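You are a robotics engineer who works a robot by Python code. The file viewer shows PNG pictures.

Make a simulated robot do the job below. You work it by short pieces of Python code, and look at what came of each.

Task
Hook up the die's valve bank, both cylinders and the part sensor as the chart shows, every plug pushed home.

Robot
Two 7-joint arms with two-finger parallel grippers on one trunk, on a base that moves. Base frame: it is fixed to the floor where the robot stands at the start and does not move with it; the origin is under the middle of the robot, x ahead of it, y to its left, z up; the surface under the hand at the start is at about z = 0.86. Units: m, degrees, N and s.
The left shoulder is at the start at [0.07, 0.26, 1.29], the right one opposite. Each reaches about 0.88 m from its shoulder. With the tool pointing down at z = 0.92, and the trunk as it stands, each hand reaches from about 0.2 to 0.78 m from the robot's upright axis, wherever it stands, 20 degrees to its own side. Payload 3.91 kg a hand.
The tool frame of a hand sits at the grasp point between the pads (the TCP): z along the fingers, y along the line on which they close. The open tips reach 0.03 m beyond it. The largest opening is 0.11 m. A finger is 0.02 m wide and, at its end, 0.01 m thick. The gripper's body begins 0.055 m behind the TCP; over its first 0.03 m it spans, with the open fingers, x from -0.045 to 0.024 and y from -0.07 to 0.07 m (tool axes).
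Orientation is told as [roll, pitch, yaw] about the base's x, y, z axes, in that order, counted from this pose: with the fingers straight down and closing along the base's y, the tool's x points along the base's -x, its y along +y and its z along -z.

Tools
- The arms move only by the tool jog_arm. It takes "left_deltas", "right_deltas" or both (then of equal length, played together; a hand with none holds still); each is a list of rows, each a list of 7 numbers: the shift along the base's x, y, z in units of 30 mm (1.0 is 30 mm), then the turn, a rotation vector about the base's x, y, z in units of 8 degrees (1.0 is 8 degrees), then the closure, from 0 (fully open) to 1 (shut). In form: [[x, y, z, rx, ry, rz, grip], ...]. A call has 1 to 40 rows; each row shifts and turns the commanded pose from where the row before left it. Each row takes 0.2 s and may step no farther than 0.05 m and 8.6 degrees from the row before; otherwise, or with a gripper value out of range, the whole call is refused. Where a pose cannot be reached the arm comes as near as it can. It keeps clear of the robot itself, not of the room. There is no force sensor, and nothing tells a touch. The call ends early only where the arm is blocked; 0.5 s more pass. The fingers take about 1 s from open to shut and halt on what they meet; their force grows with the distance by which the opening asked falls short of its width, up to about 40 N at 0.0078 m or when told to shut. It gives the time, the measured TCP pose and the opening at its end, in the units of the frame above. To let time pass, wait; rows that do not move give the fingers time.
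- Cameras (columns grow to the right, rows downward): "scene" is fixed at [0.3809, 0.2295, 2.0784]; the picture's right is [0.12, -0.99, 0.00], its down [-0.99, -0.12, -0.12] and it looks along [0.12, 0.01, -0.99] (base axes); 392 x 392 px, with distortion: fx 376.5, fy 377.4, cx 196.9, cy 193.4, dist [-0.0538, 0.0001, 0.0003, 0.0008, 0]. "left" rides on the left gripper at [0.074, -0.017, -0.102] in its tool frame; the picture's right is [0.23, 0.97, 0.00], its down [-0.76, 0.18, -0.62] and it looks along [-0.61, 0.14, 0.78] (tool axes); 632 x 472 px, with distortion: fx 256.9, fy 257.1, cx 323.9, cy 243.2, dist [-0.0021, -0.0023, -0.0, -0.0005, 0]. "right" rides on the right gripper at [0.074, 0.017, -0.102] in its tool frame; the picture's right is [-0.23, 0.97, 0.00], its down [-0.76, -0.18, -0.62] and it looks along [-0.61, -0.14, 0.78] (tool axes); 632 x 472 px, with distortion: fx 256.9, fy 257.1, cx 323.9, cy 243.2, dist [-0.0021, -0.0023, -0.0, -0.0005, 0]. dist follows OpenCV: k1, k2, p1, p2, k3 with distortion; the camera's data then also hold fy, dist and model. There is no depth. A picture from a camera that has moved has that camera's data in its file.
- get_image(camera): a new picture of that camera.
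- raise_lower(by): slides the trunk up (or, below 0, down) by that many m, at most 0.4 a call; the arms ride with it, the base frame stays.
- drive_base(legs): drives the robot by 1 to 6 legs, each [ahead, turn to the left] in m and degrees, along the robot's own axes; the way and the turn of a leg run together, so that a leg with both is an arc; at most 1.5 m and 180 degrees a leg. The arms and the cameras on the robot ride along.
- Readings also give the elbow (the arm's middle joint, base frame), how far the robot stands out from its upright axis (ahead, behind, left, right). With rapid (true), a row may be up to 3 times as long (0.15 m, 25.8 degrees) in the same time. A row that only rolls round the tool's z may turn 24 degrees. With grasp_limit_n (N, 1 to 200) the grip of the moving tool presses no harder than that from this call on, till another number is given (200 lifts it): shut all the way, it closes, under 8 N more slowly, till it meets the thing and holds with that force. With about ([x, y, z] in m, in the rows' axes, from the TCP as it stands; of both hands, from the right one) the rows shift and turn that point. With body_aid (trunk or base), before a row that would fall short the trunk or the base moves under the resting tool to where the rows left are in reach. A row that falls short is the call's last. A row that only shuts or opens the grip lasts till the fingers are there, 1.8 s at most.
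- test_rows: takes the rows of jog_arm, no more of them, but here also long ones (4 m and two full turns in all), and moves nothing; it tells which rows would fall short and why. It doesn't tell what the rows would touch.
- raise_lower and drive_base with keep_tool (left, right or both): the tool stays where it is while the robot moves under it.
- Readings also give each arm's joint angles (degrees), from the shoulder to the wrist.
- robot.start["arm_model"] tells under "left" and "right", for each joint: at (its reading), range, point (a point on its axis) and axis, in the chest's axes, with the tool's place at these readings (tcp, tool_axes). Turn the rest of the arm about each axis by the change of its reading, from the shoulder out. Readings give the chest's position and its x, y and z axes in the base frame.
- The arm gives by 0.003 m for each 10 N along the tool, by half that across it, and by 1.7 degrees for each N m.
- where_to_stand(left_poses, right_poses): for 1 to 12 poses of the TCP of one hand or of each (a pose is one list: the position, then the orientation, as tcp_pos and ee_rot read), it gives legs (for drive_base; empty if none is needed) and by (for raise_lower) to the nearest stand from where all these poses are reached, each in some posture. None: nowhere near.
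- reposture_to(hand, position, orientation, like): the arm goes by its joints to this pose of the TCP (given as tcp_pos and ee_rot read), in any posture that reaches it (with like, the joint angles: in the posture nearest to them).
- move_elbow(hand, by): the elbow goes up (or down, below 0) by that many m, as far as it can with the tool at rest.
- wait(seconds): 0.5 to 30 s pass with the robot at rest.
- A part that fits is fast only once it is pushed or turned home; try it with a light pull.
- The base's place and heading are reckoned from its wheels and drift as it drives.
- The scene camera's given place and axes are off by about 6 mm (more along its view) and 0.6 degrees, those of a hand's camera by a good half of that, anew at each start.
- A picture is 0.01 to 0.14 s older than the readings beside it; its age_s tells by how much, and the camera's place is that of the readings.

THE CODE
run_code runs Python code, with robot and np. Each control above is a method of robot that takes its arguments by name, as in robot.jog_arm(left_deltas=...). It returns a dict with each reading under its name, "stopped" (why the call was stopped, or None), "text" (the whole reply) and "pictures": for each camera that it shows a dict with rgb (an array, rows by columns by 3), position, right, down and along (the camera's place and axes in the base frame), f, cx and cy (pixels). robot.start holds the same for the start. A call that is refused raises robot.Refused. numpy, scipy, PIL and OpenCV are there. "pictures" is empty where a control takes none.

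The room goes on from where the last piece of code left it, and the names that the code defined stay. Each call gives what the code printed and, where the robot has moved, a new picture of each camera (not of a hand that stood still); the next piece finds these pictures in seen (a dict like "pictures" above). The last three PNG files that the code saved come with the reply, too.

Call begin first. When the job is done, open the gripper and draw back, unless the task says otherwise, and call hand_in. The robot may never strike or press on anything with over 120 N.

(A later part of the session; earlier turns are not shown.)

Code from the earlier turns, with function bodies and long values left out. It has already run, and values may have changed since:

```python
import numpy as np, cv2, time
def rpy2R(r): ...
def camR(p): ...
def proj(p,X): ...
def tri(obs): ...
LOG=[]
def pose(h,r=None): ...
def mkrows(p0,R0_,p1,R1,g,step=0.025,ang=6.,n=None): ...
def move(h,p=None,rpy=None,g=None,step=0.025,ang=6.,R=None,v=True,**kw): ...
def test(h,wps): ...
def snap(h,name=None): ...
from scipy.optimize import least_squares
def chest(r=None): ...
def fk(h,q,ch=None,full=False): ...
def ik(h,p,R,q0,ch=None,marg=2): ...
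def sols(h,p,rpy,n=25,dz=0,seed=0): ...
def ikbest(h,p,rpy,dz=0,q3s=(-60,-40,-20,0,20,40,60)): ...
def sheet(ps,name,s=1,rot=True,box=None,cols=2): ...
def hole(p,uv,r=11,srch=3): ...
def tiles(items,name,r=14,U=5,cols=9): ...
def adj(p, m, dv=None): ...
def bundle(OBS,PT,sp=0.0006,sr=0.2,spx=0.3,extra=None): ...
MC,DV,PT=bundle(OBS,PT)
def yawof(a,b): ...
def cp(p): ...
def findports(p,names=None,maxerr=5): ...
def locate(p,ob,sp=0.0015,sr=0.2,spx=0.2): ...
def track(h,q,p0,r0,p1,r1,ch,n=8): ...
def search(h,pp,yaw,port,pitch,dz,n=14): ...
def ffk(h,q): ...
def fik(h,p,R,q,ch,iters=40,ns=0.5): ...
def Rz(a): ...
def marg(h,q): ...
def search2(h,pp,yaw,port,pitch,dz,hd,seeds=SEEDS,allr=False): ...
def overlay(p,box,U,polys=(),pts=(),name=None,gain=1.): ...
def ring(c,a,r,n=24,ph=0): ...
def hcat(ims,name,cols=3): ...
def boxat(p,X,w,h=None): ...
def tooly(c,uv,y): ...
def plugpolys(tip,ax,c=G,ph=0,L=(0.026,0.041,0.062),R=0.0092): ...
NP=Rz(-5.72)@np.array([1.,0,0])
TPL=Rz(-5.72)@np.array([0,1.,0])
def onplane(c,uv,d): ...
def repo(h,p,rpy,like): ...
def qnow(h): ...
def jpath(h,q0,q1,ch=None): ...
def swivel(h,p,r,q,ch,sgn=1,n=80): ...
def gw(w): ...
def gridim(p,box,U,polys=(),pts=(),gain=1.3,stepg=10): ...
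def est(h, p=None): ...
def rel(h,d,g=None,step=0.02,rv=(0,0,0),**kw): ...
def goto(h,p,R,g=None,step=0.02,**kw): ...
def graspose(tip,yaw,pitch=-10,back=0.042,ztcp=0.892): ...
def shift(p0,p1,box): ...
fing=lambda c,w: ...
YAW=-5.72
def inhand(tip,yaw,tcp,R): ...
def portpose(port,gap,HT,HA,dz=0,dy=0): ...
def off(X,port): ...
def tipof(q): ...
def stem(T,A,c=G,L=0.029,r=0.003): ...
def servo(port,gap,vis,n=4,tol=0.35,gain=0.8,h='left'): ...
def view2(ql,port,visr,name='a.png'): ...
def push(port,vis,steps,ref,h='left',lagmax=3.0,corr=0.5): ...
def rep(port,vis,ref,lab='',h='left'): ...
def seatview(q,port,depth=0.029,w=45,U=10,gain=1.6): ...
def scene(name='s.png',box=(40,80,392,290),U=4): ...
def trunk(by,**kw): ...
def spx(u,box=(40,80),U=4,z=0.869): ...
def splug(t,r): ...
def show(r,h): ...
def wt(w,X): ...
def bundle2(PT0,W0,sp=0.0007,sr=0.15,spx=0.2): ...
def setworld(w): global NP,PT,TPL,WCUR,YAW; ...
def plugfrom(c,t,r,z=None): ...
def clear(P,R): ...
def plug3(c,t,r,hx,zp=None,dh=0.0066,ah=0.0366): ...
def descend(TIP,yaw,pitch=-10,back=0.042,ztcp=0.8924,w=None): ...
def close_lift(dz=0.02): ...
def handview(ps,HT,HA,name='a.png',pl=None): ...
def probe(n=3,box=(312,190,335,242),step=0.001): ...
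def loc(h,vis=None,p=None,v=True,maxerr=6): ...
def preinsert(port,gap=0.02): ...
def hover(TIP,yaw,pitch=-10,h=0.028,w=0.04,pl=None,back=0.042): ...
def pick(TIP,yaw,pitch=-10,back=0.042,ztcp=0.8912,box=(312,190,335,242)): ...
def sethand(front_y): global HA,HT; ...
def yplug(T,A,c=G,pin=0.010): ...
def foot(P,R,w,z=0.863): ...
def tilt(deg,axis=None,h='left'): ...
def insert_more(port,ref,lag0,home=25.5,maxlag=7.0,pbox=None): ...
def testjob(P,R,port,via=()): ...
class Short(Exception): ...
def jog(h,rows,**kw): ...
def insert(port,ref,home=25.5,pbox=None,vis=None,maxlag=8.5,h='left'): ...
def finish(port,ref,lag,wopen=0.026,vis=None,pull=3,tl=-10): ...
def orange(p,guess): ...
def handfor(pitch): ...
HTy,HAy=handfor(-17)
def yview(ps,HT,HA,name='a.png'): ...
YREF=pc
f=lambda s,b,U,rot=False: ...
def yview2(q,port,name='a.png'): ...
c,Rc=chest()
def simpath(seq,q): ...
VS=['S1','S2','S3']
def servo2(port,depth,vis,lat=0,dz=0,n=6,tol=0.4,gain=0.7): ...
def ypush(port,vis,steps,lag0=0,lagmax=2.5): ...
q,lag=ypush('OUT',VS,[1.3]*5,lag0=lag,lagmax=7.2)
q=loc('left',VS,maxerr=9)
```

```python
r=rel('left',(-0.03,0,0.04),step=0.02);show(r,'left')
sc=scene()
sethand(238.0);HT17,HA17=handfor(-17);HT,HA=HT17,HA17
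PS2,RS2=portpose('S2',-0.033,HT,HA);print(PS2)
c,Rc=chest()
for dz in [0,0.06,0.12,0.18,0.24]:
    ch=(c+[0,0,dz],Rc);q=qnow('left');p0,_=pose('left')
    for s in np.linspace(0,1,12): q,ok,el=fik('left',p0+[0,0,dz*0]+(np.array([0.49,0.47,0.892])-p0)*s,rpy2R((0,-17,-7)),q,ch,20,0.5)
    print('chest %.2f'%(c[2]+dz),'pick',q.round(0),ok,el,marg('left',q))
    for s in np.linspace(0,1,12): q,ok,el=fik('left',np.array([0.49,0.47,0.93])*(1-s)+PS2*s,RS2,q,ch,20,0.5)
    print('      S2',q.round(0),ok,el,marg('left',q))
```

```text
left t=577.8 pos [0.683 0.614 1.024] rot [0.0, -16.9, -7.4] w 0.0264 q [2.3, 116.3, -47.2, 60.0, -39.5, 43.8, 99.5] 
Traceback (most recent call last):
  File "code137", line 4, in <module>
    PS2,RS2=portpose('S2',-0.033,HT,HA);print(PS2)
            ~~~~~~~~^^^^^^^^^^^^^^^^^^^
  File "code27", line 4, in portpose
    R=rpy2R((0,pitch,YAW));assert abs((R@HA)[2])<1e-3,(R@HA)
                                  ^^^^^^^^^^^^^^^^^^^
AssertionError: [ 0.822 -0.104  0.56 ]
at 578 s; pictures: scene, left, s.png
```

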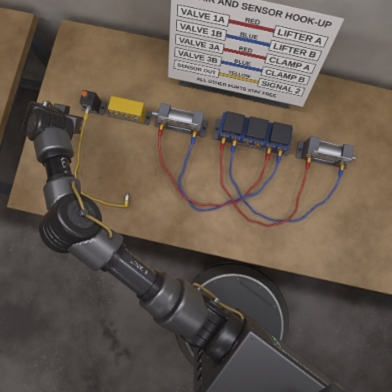

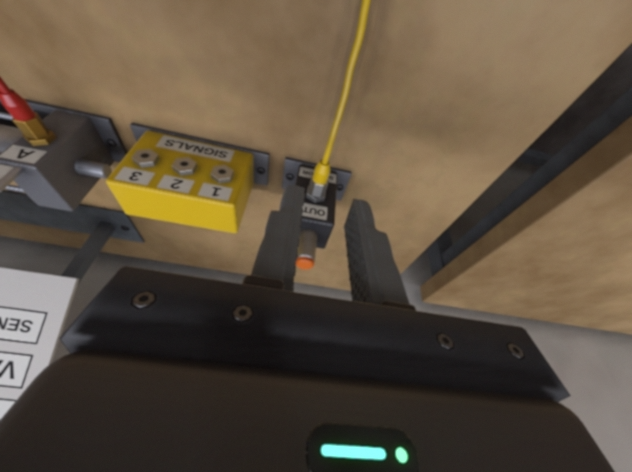

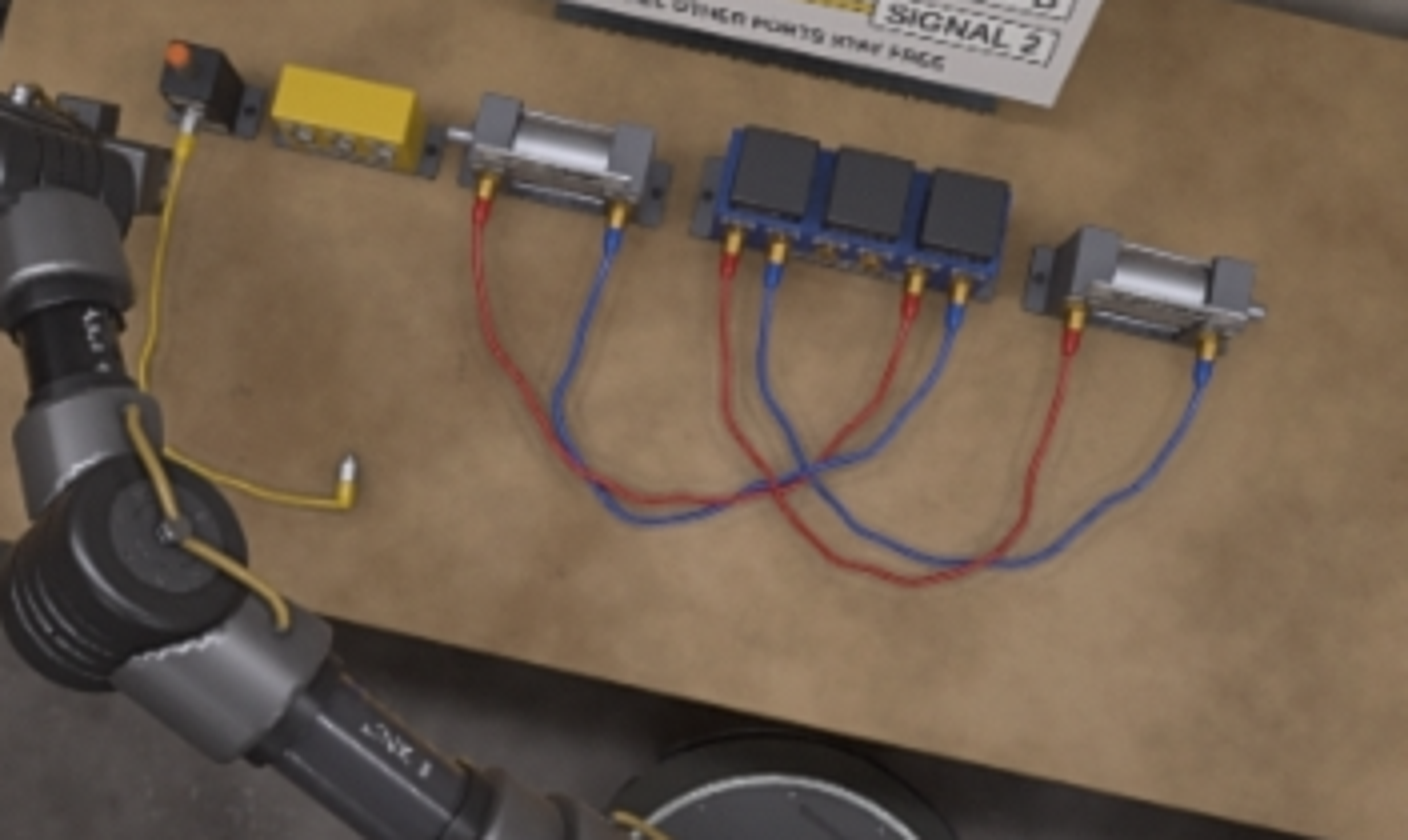

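```python
import types,dis
used={}
for n,fn in list(globals().items()):
    if isinstance(fn,types.FunctionType) and fn.__globals__ is globals():
        def gl(co):
            s={i.argval for i in dis.get_instructions(co) if i.opname=='LOAD_GLOBAL'}
            for k in co.co_consts:
                if isinstance(k,types.CodeType): s|=gl(k)
            return s
        for g_ in gl(fn.__code__):
            if g_ in globals() and not callable(globals()[g_]) and not isinstance(globals()[g_],types.ModuleType): used.setdefault(g_,[]).append(n)
print(used)
```

```text
{'R0': ['rpy2R', 'R2rpy'], 'ST': ['pose', 'jog', 'snap', 'chest', 'repo', 'qnow', 'rep', 'trunk'], 'robot': ['jog', 'test', 'snap', 'repo', 'trunk'], 'GR': ['jog', 'move', 'test', 'rel', 'goto'], 'LOG': ['snap', 'bundle', 'bundle2', 'close_lift'], 'AM': ['fk', 'ik', 'sols', 'ikbest', 'track', 'search'], 'MT': ['adj'], 'PT': ['yawof', 'findports', 'locate', 'search', 'search2', 'portpose', 'loc', 'off', 'view2', 'seatview', 'clear', 'yview2'], 'MC': ['cp', 'locate', 'bundle2'], 'KX2': ['ffk'], 'AX': ['ffk'], 'TP': ['ffk'], 'I3': ['ffk'], 'KX': ['ffk'], 'AT': ['ffk'], 'PX': ['ffk'], 'TA': ['ffk'], 'LIM': ['fik', 'marg'], 'NP': ['onplane', 'portpose', 'off', 'servo', 'view2', 'push', 'seatview', 'clear', 'insert', 'finish', 'insert_more', 'testjob', 'servo2', 'ypush'], 'YAW': ['portpose', 'setworld'], 'TPL': ['portpose', 'off', 'servo', 'push', 'finish', 'tilt', 'servo2'], 'FREE': ['loc', 'finish'], 'MASK': ['loc'], 'HA': ['tipof', 'preinsert', 'tilt', 'testjob', 'yview2'], 'HT': ['tipof', 'preinsert', 'tilt', 'testjob', 'handfor', 'yview2'], 'PL': ['view2', 'handview', 'hover', 'yplug'], 'PBOX': ['push', 'rep', 'close_lift', 'insert', 'insert_more'], 'G': ['seatview'], 'sc': ['spx'], 'OBS': ['bundle2'], 'EPOCH':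 ['bundle2'], 'PTb': ['setworld'], 'ZP': ['plugfrom', 'plug3'], 'MID': ['descend', 'hover', 'foot'], 'HT1': ['sethand'], 'HA1': ['sethand'], 'DN1': ['sethand'], 'YREF': ['yview2'], 'rp': ['simpath'], 'c': ['simpath'], 'Rc': ['simpath']}
at 578 s; pictures: none, as the robot has not moved
```

```python
R0=np.diag([-1.,1,-1])
qq=cp(snap('left'));print('R check deg',np.degrees(np.linalg.norm(cv2.Rodrigues(qq['R']@pose('left')[1].T)[0])))
sethand(238.0);HT17,HA17=handfor(-17);HT,HA=HT17,HA17;print(HT,HTy,HA)
PS2,RS2=portpose('S2',-0.027,HT,HA);print(PS2)
tp,yw=splug((349,455),(345,505));print(wt(WCUR,tp),yw)
c_,Rc_=chest();pn=pose('left')[0]
for dz in [0,0.06,0.12,0.18,0.24]:
    ch=(c_+[0,0,dz],Rc_);q=qnow('left')
    for s in np.linspace(0,1,12): q,ok,el=fik('left',(pn+[0,0,dz])*(1-s)+np.array([0.48,0.45,0.892])*s,rpy2R((0,-17,-7)),q,ch,20,0.5)
    print('chest %.2f'%(c_[2]+dz),'pick',q.round(0),ok,el,marg('left',q))
    for s in np.linspace(0,1,12): q,ok,el=fik('left',np.array([0.48,0.45,0.93])*(1-s)+PS2*s,RS2,q,ch,20,0.5)
    print('      S2',q.round(0),ok,el,marg('left',q))
```

```text
R check deg 0.1334720666283202
[-0.04  -0.001  0.037] [-0.04  -0.001  0.037] [-0.956  0.     0.292]
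[0.727 0.482 0.935]
[0.507 0.461 0.869] 3.5
chest 1.16 pick [ 46. 126. -86. 127. -33.  -7. 116.] True [0.244 0.535 1.302] 16.944956938329
      S2 [ -1. 102. -17.  73. -59.  14. 102.] True [0.415 0.487 1.231] 25.09947938842251
chest 1.22 pick [ 42. 119. -96. 123. -21. -12. 112.] True [0.285 0.537 1.335] 20.694686489901244
      S2 [ 31.  90. -39.  68. -65.   3.  93.] True [0.417 0.494 1.22 ] 18.73244212234073
chest 1.28 pick [  38.  110. -103.  118.  -10.  -16.  110.] True [0.326 0.534 1.357] 26.143466222886914
      S2 [ 42.  88. -61.  66. -55.   5.  95.] True [0.425 0.487 1.26 ] 29.48072905417566
chest 1.34 pick [  33.  101. -108.  111.    0.  -17.  110.] True [0.365 0.524 1.371] 33.24775966247306
      S2 [ 45.  83. -75.  61. -44.   8.  97.] True [0.438 0.473 1.295] 39.95187635502714
chest 1.40 pick [  27.   91. -109.  102.    8.  -18.  111.] True [0.393 0.509 1.378] 37.89516228063749
      S2 [ 44.  77. -85.  53. -34.  12.  99.] True [0.454 0.451 1.32 ] 49.78748051251084
at 578 s; pictures: none, as the robot has not moved
```

```python
test('left',[((0.51,0.47,1.03),(0,-17,0))])
move('left',(0.51,0.47,1.03),(0,-17,0),g=gw(0.05),step=0.025)
r=trunk(0.20,keep_tool='both');print(r['right_tcp_pos'],r['stopped'])
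move('left',(0.485,0.463,0.96),(0,-17,3),step=0.02)
c=cp(snap('left'));gridim(c,(250,90,410,290),5,[]).save('a.png')
```

```text
every row is in reach
left t=580.4 pos [0.51  0.469 1.03 ] rot [0.2, -17.0, 0.1] w 0.0504 q [35.6, 138.3, -61.7, 122.8, -42.7, 13.6, 127.7] 
left t=583.9 pos [0.509 0.468 1.028] rot [0.2, -17.0, 0.1] w 0.0504 q [41.8, 116.6, -91.3, 118.0, -26.2, -10.4, 120.3] 
chest [0.0008, 0.001, 1.3576]
[0.1542, -0.5274, 1.1009] None
left t=585.2 pos [0.486 0.463 0.961] rot [0.0, -16.9, 2.9] w 0.0504 q [42.2, 109.5, -104.9, 116.2, -13.7, -17.8, 119.9]
at 585 s; pictures: scene, left, a.png
```

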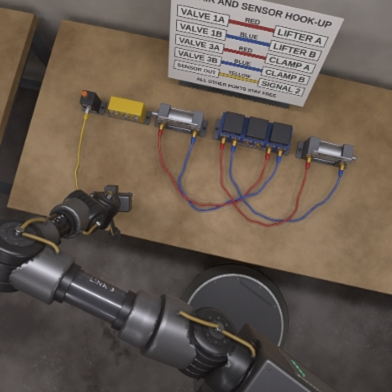

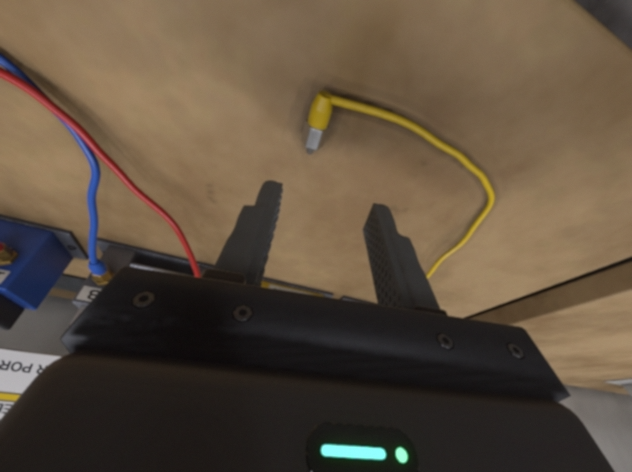

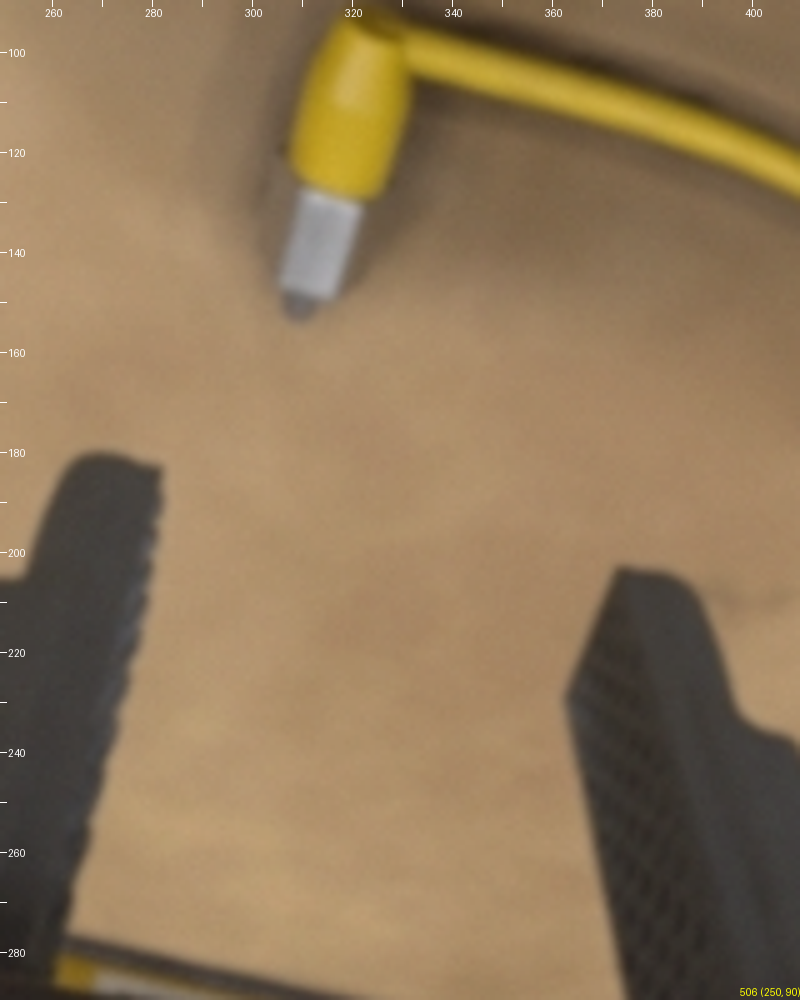

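```python
TIP,yw=plug3(c,(309,151.5),(324,95),(313.7,138.3));print(TIP,yw)
gridim(c,(280,80,360,170),10,yplug(TIP,Rz(yw)[:,0],pin=0.009),gain=1.2).save('b.png')
c2=hover(TIP,yw,-17,h=0.03,w=0.04,back=0.0435)
gridim(c2,(280,120,370,240),8,yplug(TIP,Rz(yw)[:,0],pin=0.009),gain=1.2).save('a.png')
```

```text
tip [0.51  0.45  0.868] yaw 0.0 len 0.0431
tip via hex [0.53  0.45  0.868]
[0.53  0.45  0.868] 0.028145953171208937
clear (np.float64(0.2349), array([0.506, 0.432, 0.958]))
left t=586.3 pos [0.481 0.451 0.92 ] rot [-0.3, -17.3, 0.3] w 0.0404 q [41.3, 103.2, -111.2, 113.4, -5.1, -20.2, 116.7]
at 586 s; pictures: scene, left, b.png, a.png
```

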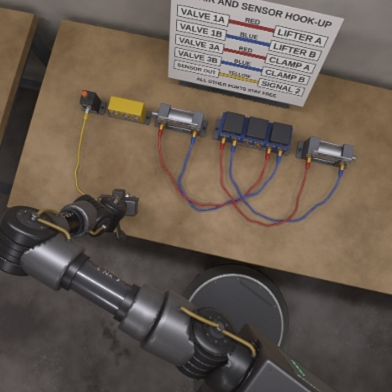

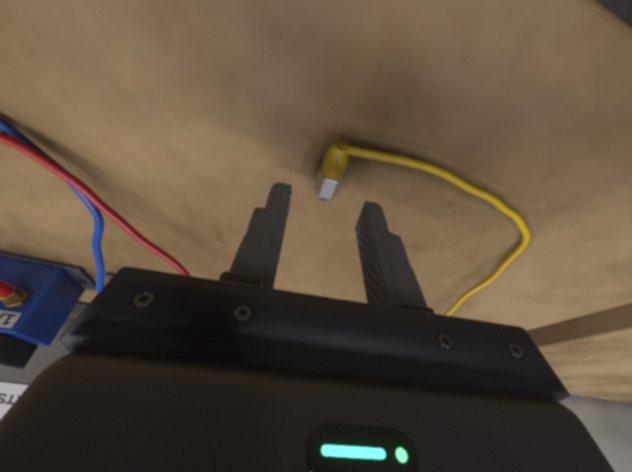

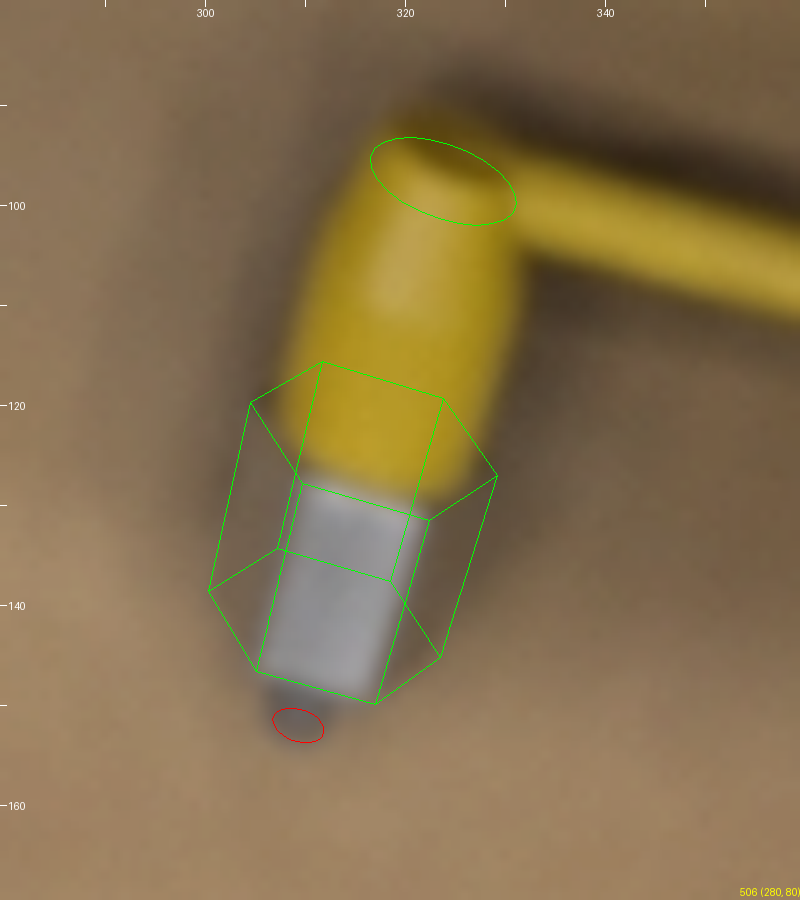

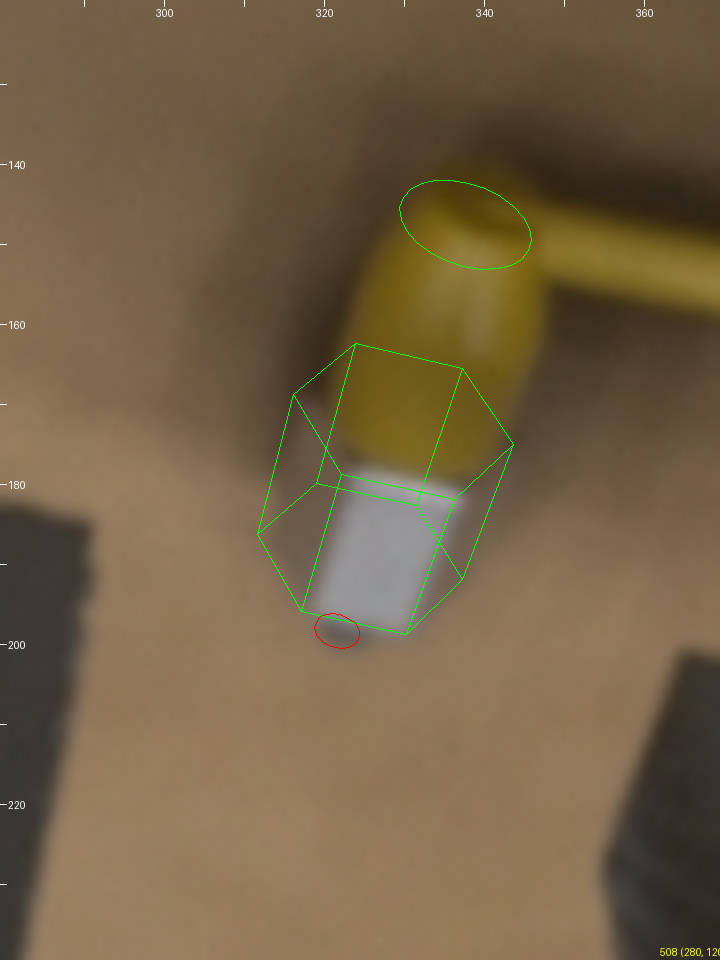

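```python
TIP,yw=plug3(c2,(322.4,198.5),(338,146.5),(327.7,188.8));print(TIP,yw)
yw=float(np.clip(yw,-1.5,1.5))
pp=pick(TIP,yw,pitch=-17,back=0.0435,ztcp=0.8918,box=(312,200,335,240))
pa,pb,pc=close_lift()
yview([pa,pb,pc],HT,HA)
```

```text
tip [0.51  0.451 0.868] yaw 0.8 len 0.0426
tip via hex [0.53  0.452 0.868]
[0.53  0.452 0.868] 0.772698262779352
left t=587.3 pos [0.479 0.452 0.901] rot [0.0, -16.8, 0.3] w 0.0404 q [40.4, 100.0, -113.0, 110.8, -2.9, -20.6, 117.1] 
left t=588.7 pos [0.479 0.451 0.892] rot [0.1, -16.8, 0.3] w 0.0404 q [39.9, 98.8, -113.9, 109.8, -1.4, -20.7, 117.2] 
at [0.479 0.452 0.893] target [0.48  0.453 0.892]
down [0.478 0.452 0.891] (array([0.18, 2.71]), 0.993)
down [0.478 0.453 0.891] (array([-0.11,  2.69]), 0.992)
down [0.478 0.453 0.891] (array([-0.17,  2.72]), 0.991)
left t=591.9 pos [0.479 0.452 0.892] rot [0.0, -16.8, 0.3] w 0.0155 q [39.9, 98.6, -114.0, 109.6, -1.3, -20.6, 117.2] 
left t=592.9 pos [0.479 0.453 0.911] rot [0.0, -16.8, 0.3] w 0.0155 q [40.3, 101.8, -111.4, 112.2, -4.4, -20.3, 117.0] 
vs first grasp (array([-0.21, -0.78]), 0.891) lift slip (array([0., 0.]), 0.917)
at 593 s; pictures: scene, left, a.png
```

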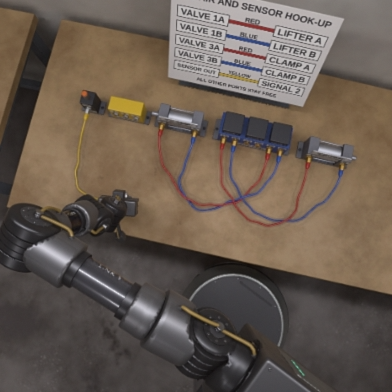

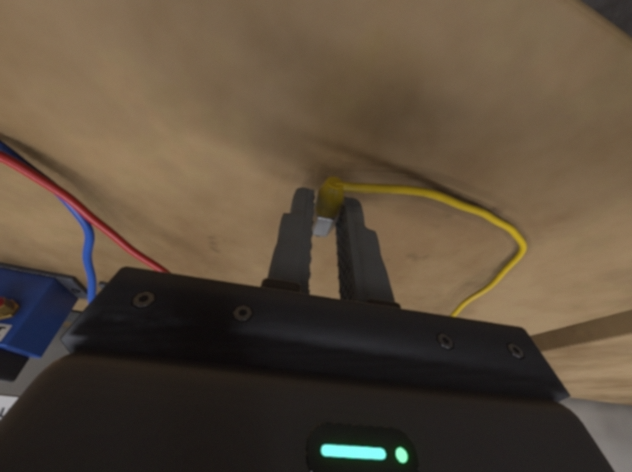

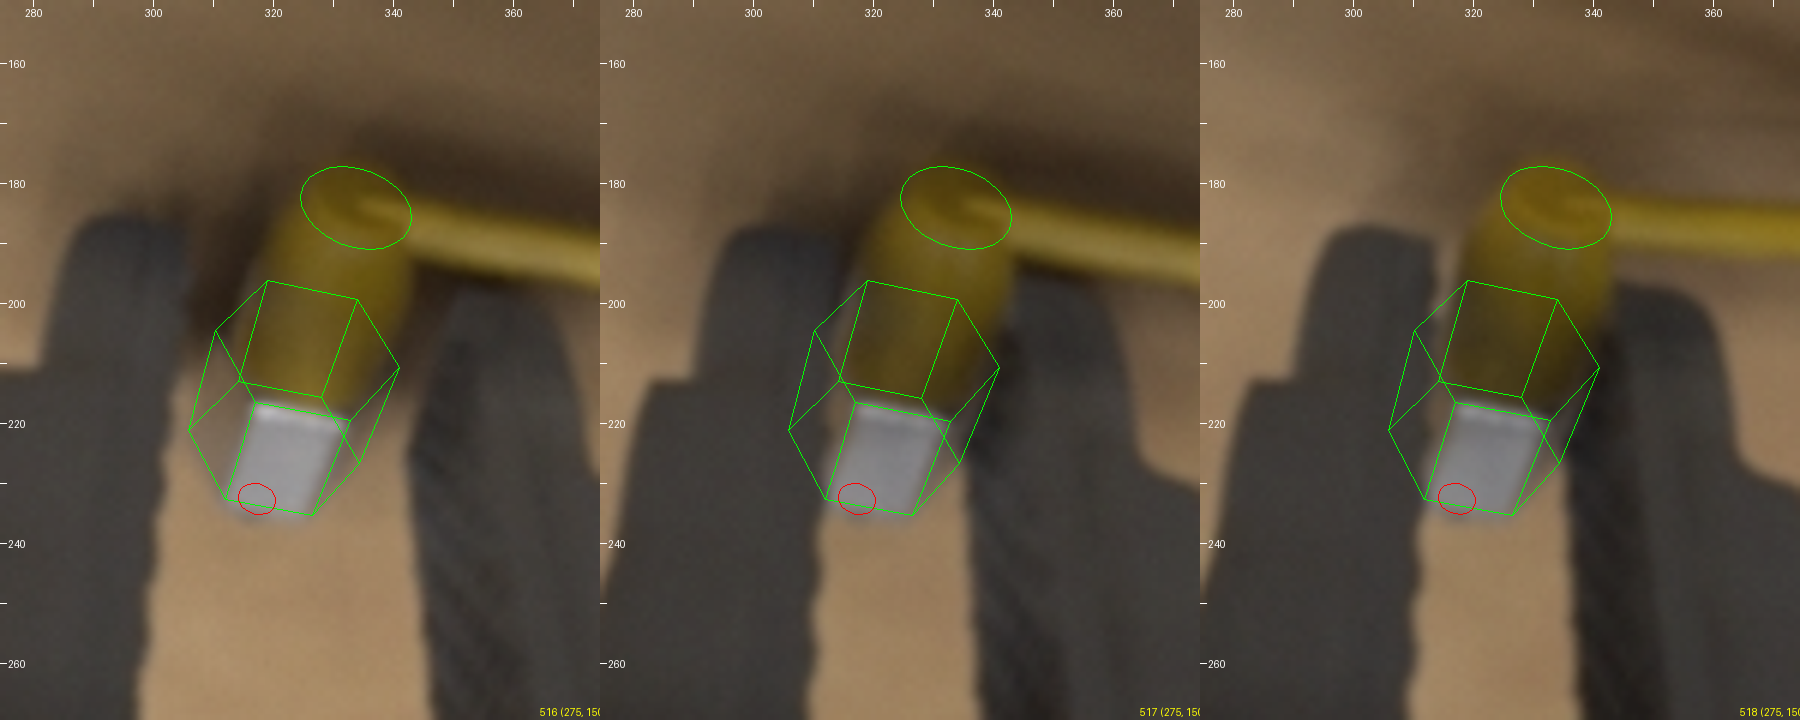

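```python
YREF=pc
P,R=portpose('S2',0.0,HT,HA)
test('left',[((0.50,0.455,0.96),(0,-17,0)),(P-0.01*NP+[0,0,0.055],(0,-17,YAW)),(P,(0,-17,YAW)),(P+0.037*NP,(0,-17,YAW))])
move('left',(0.50,0.455,0.96),(0,-17,0),step=0.015)
move('left',P-0.01*NP+[0,0,0.055],R=R,step=0.015)
q=loc('left',VS,maxerr=9);print(off(tipof(q)[0],'S2'))
gridim(q,(240,130,400,250),7,[],[(PT[k],(255,0,0)) for k in VS],gain=1.2).save('a.png')
```

```text
every row is in reach
left t=594.3 pos [0.501 0.455 0.959] rot [0.0, -16.8, 0.3] w 0.0155 q [41.4, 107.9, -101.8, 114.7, -15.7, -16.6, 119.0] 
left t=597.3 pos [0.688 0.485 0.991] rot [0.1, -17.3, -7.2] w 0.0155 q [45.8, 93.3, -77.0, 77.4, -42.8, 5.0, 102.9] 
left loc ['S1', 'S2', 'S3'] dv mm [-11.2   0.9  13.3] deg [-0.16  0.04  0.31] maxres 7.60
[-23.36  -1.81  69.18]
at 597 s; pictures: scene, left, a.png
```

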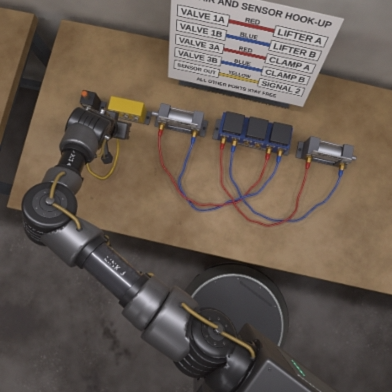

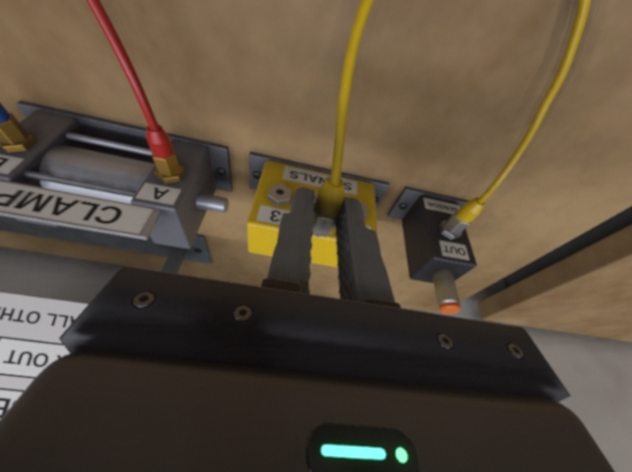

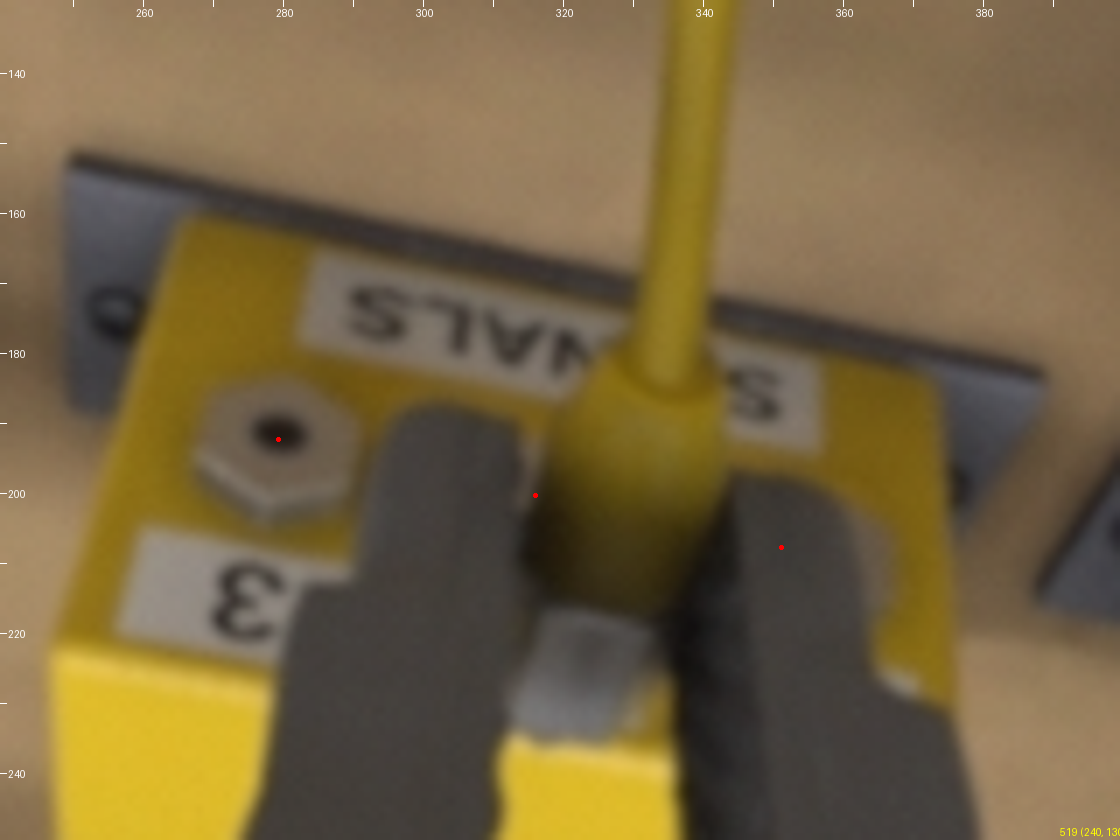

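```python
rel('left',0.008*NP+[0,0,0.028],step=0.012)
qa=loc('left',VS,maxerr=7);print(off(tipof(qa)[0],'S2'))
gridim(qa,(240,120,400,230),7,[],[(PT[k],(255,0,0)) for k in VS],gain=1.2).save('a.png')
```

```text
left loc ['S1', 'S2', 'S3'] dv mm [ 2.  -1.3  0.9] deg [-0.   -0.08 -0.09] maxres 0.13
[-2.87 -2.73 84.9 ]
at 598 s; pictures: scene, left, a.png
```

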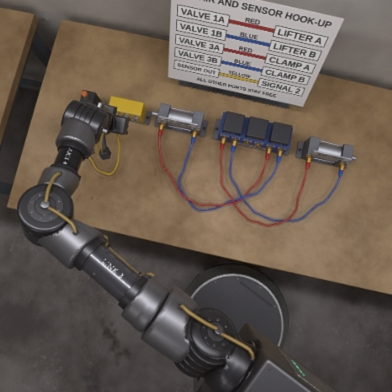

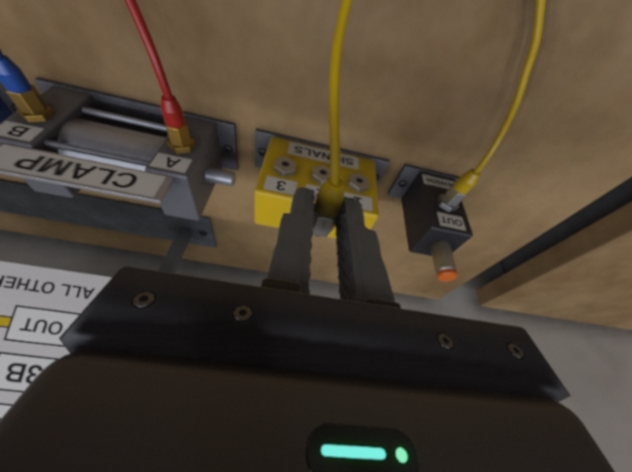

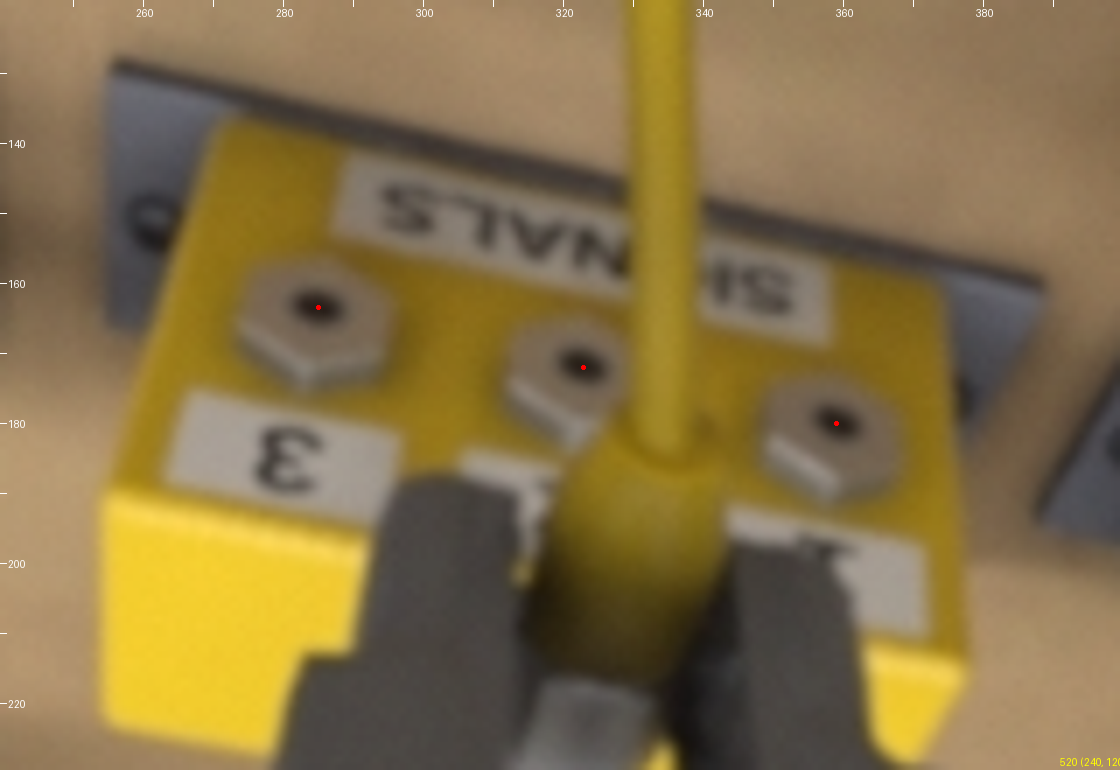

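```python
o=off(tipof(qa)[0],'S2')
rel('left',((0-o[0])*NP+(-4-o[1])*TPL+[0,0,-o[2]+1])/1000,step=0.012)
qb=loc('left',['S2','S3'],maxerr=7);print(off(tipof(qb)[0],'S2'),qnow('left'))
gridim(qb,(240,180,400,290),7,[],[(PT[k],(255,0,0)) for k in VS],gain=1.2).save('a.png')
pics=[LOG[qa['id']],LOG[qb['id']]];obs=[qa['ob'],qb['ob']]
def fj(d):
    out=[((np.atleast_2d(proj(adj(p_,MC['left'],d),[PT[k] for k in ob]))-np.array(list(ob.values())))/0.2).ravel() for p_,ob in zip(pics,obs)]
    return np.r_[np.concatenate(out),d[:3]/0.005,d[3:]/np.radians(0.2)]
s=least_squares(fj,np.zeros(6),x_scale=0.001);print('joint',(s.x[:3]*1000).round(2),np.degrees(s.x[3:]).round(2),(fj(s.x)[:-6]*0.2).round(2))
```

```text
left loc ['S2', 'S3'] dv mm [ 1.3 -1.9  2.2] deg [-0.02 -0.04 -0.02] maxres 0.03
[ 0.32 -2.1   0.01] [ 40.6  86.8 -79.   69.5 -35.5   6.7 102.5]
joint [ 1.51 -2.06  2.33] [0.27 0.16 0.04] [-0.23 -0.14  0.16  0.05  0.3  -0.07 -0.08 -0.   -0.11  0.12]
at 600 s; pictures: scene, left, a.png
```

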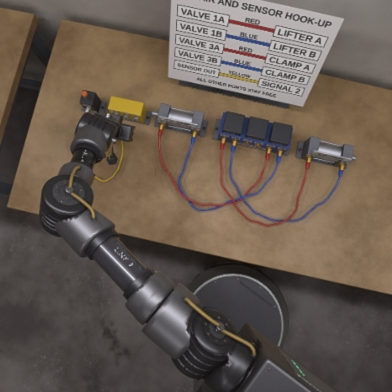

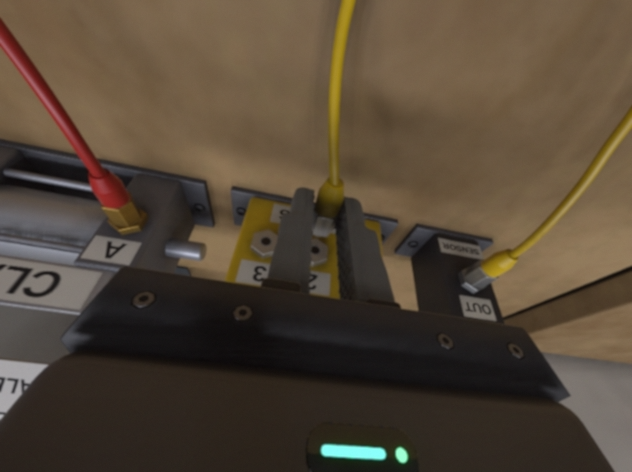

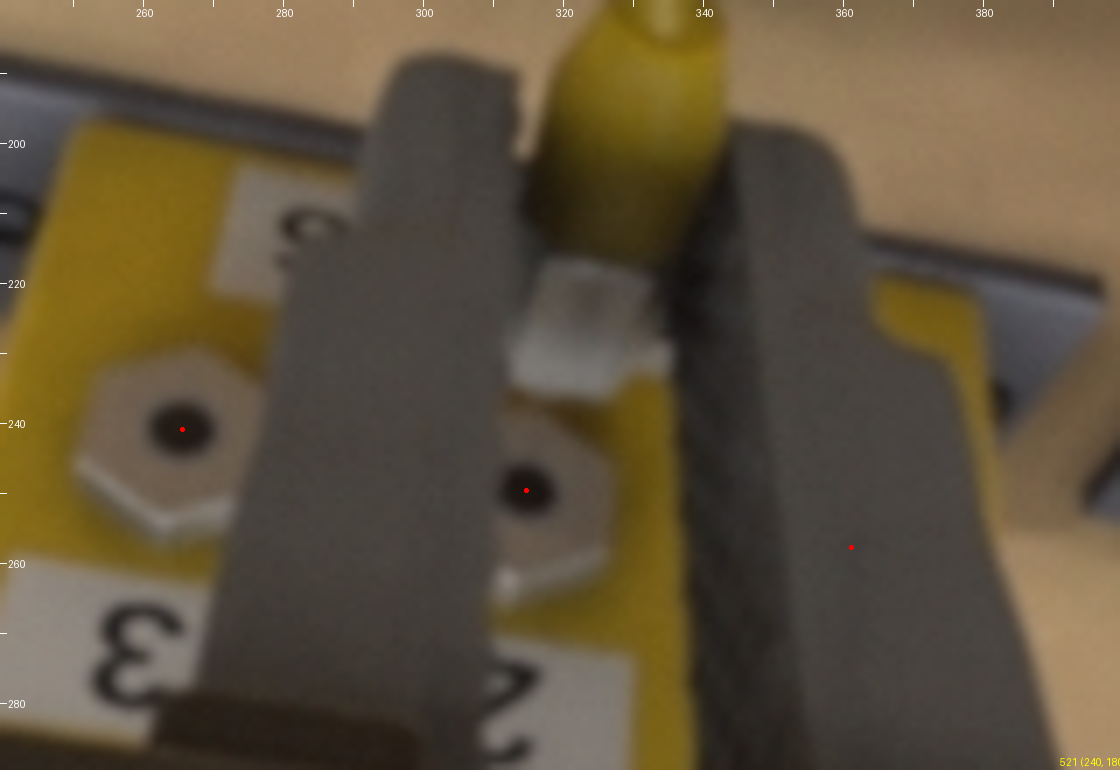

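```python
w_=WCUR.copy();w_[:3]-=np.array([1.45,-1.95,2.2])/1000;setworld(w_)
q=loc('left',['S2','S3']);q=loc('left',['S3'])
q=servo2('S2',13,['S3'],lat=-0.1,dz=0.3,tol=0.45,gain=0.6);yview2(q,'S2')
```

```text
left loc ['S2', 'S3'] dv mm [ 0.  -0.  -0.1] deg [0. 0. 0.] maxres 0.01
left loc ['S3'] dv mm [-0. -0. -0.] deg [ 0.  0. -0.] maxres 0.00
tip [ 0.39 -2.11 -0.03] yaw -7.24 pitch 0.26 1 0.00 [ 40.6  86.8 -79. ]
tip [12.46 -2.01  0.97] yaw -7.23 pitch 0.42 1 0.02 [ 45.5  84.4 -82.9]
tip [12.25 -1.   -0.32] yaw -7.24 pitch 0.37 1 0.02 [ 45.4  84.2 -82.9]
tip [12.81  0.43  1.25] yaw -7.25 pitch 0.31 1 0.01 [ 45.5  84.2 -82.8]
tip [14.56 -0.72 -0.13] yaw -7.18 pitch 0.34 1 0.02 [ 45.6  84.1 -82.8]
tip [11.95  0.06  0.17] yaw -7.05 pitch 0.40 1 0.01 [ 45.3  84.4 -82.8]
at 603 s; pictures: scene, left, a.png
```

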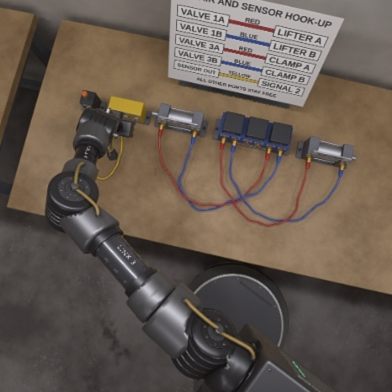

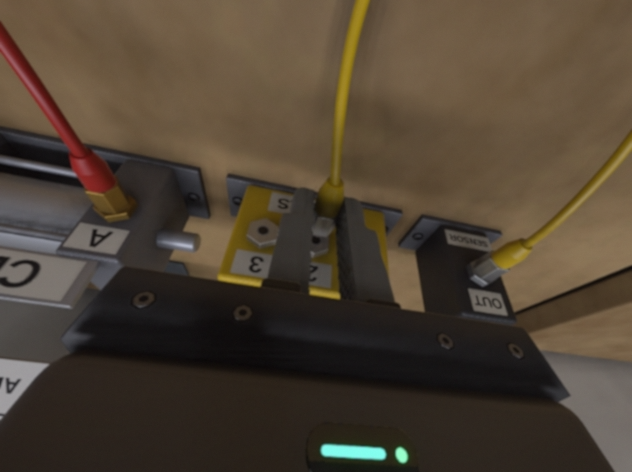

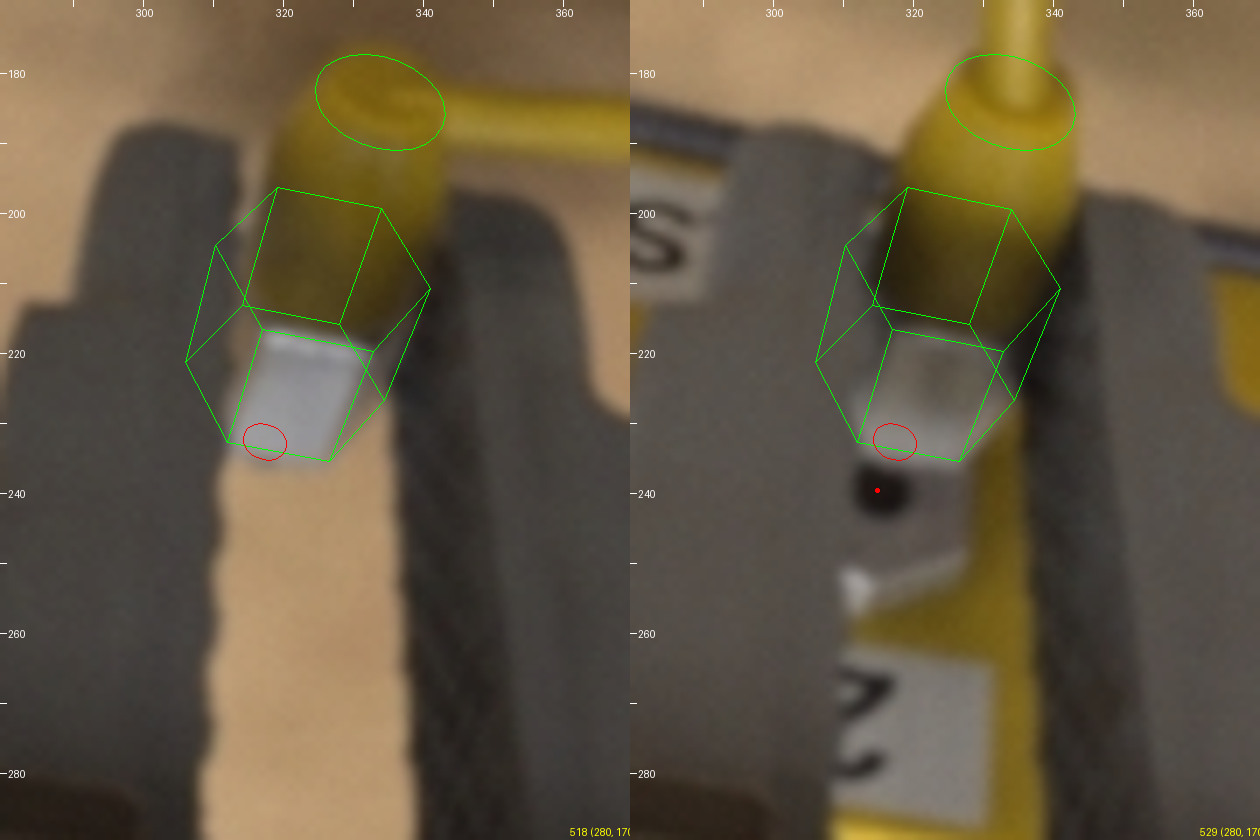

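```python
q,lag=ypush('S2',['S3'],[2,2,2,2,2,1.5],lagmax=3.0);yview2(q,'S2')
```

```text
cmd 2.0 tip [13.02  0.24  0.87] lag 0.9 yaw -7.15 pitch 0.31 1 0.01 0.0155 
cmd 4.0 tip [15.24 -0.4   0.52] lag 0.7 yaw -7.21 pitch 0.26 1 0.01 0.0155 
cmd 6.0 tip [16.75 -1.06  0.07] lag 1.2 yaw -7.11 pitch 0.33 1 0.02 0.0155 
cmd 8.0 tip [17.77 -0.07  0.59] lag 2.2 yaw -7.08 pitch 0.21 1 0.01 0.0155 
cmd 10.0 tip [18.76  0.05  0.87] lag 3.2 yaw -7.05 pitch 0.23 1 0.01 0.0155
at 606 s; pictures: scene, left, a.png
```

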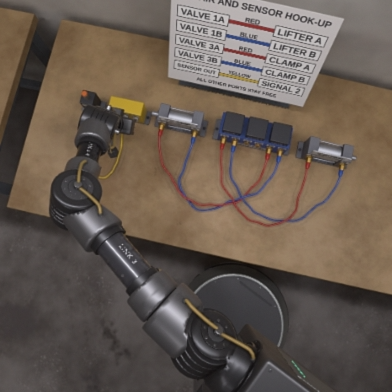

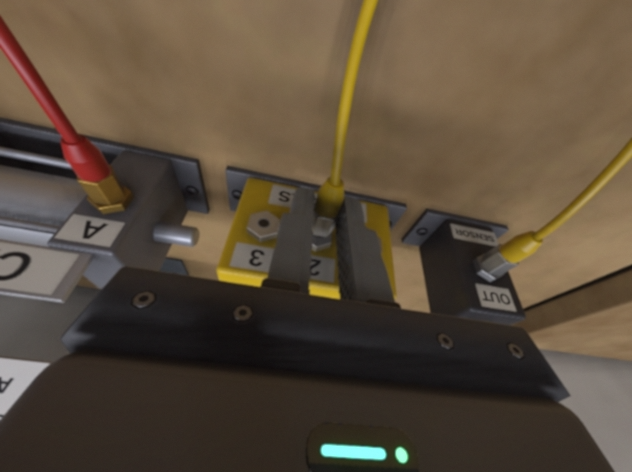

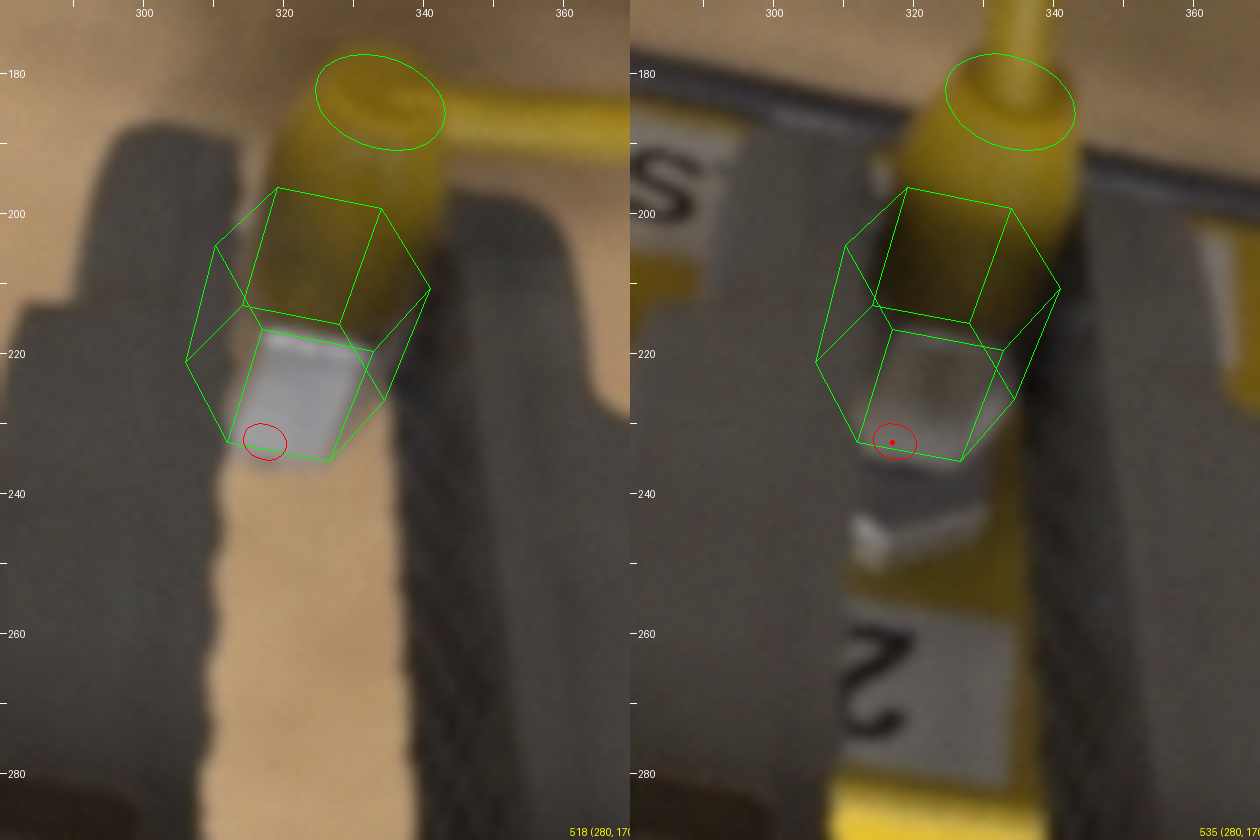

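```python
rel('left',(0,0,-0.0006))
q=loc('left',['S3'],v=False);o=off(tipof(q)[0],'S2');print(o);lag=lag-(o[0]-18.76)
q,lag=ypush('S2',['S3'],[1.5]*4,lag0=lag,lagmax=5.0);yview2(q,'S2')
```

```text
[19.37  0.05  0.84]
cmd 1.5 tip [20.76 -0.05  0.48] lag 2.7 yaw -7.11 pitch 0.11 1 0.02 0.0155 
cmd 3.0 tip [20.98 -0.    0.46] lag 4.0 yaw -7.13 pitch 0.07 1 0.02 0.0155 
cmd 4.5 tip [21.38 -0.02  0.37] lag 5.1 yaw -7.18 pitch -0.15 1 0.01 0.0155
at 608 s; pictures: scene, a.png
```

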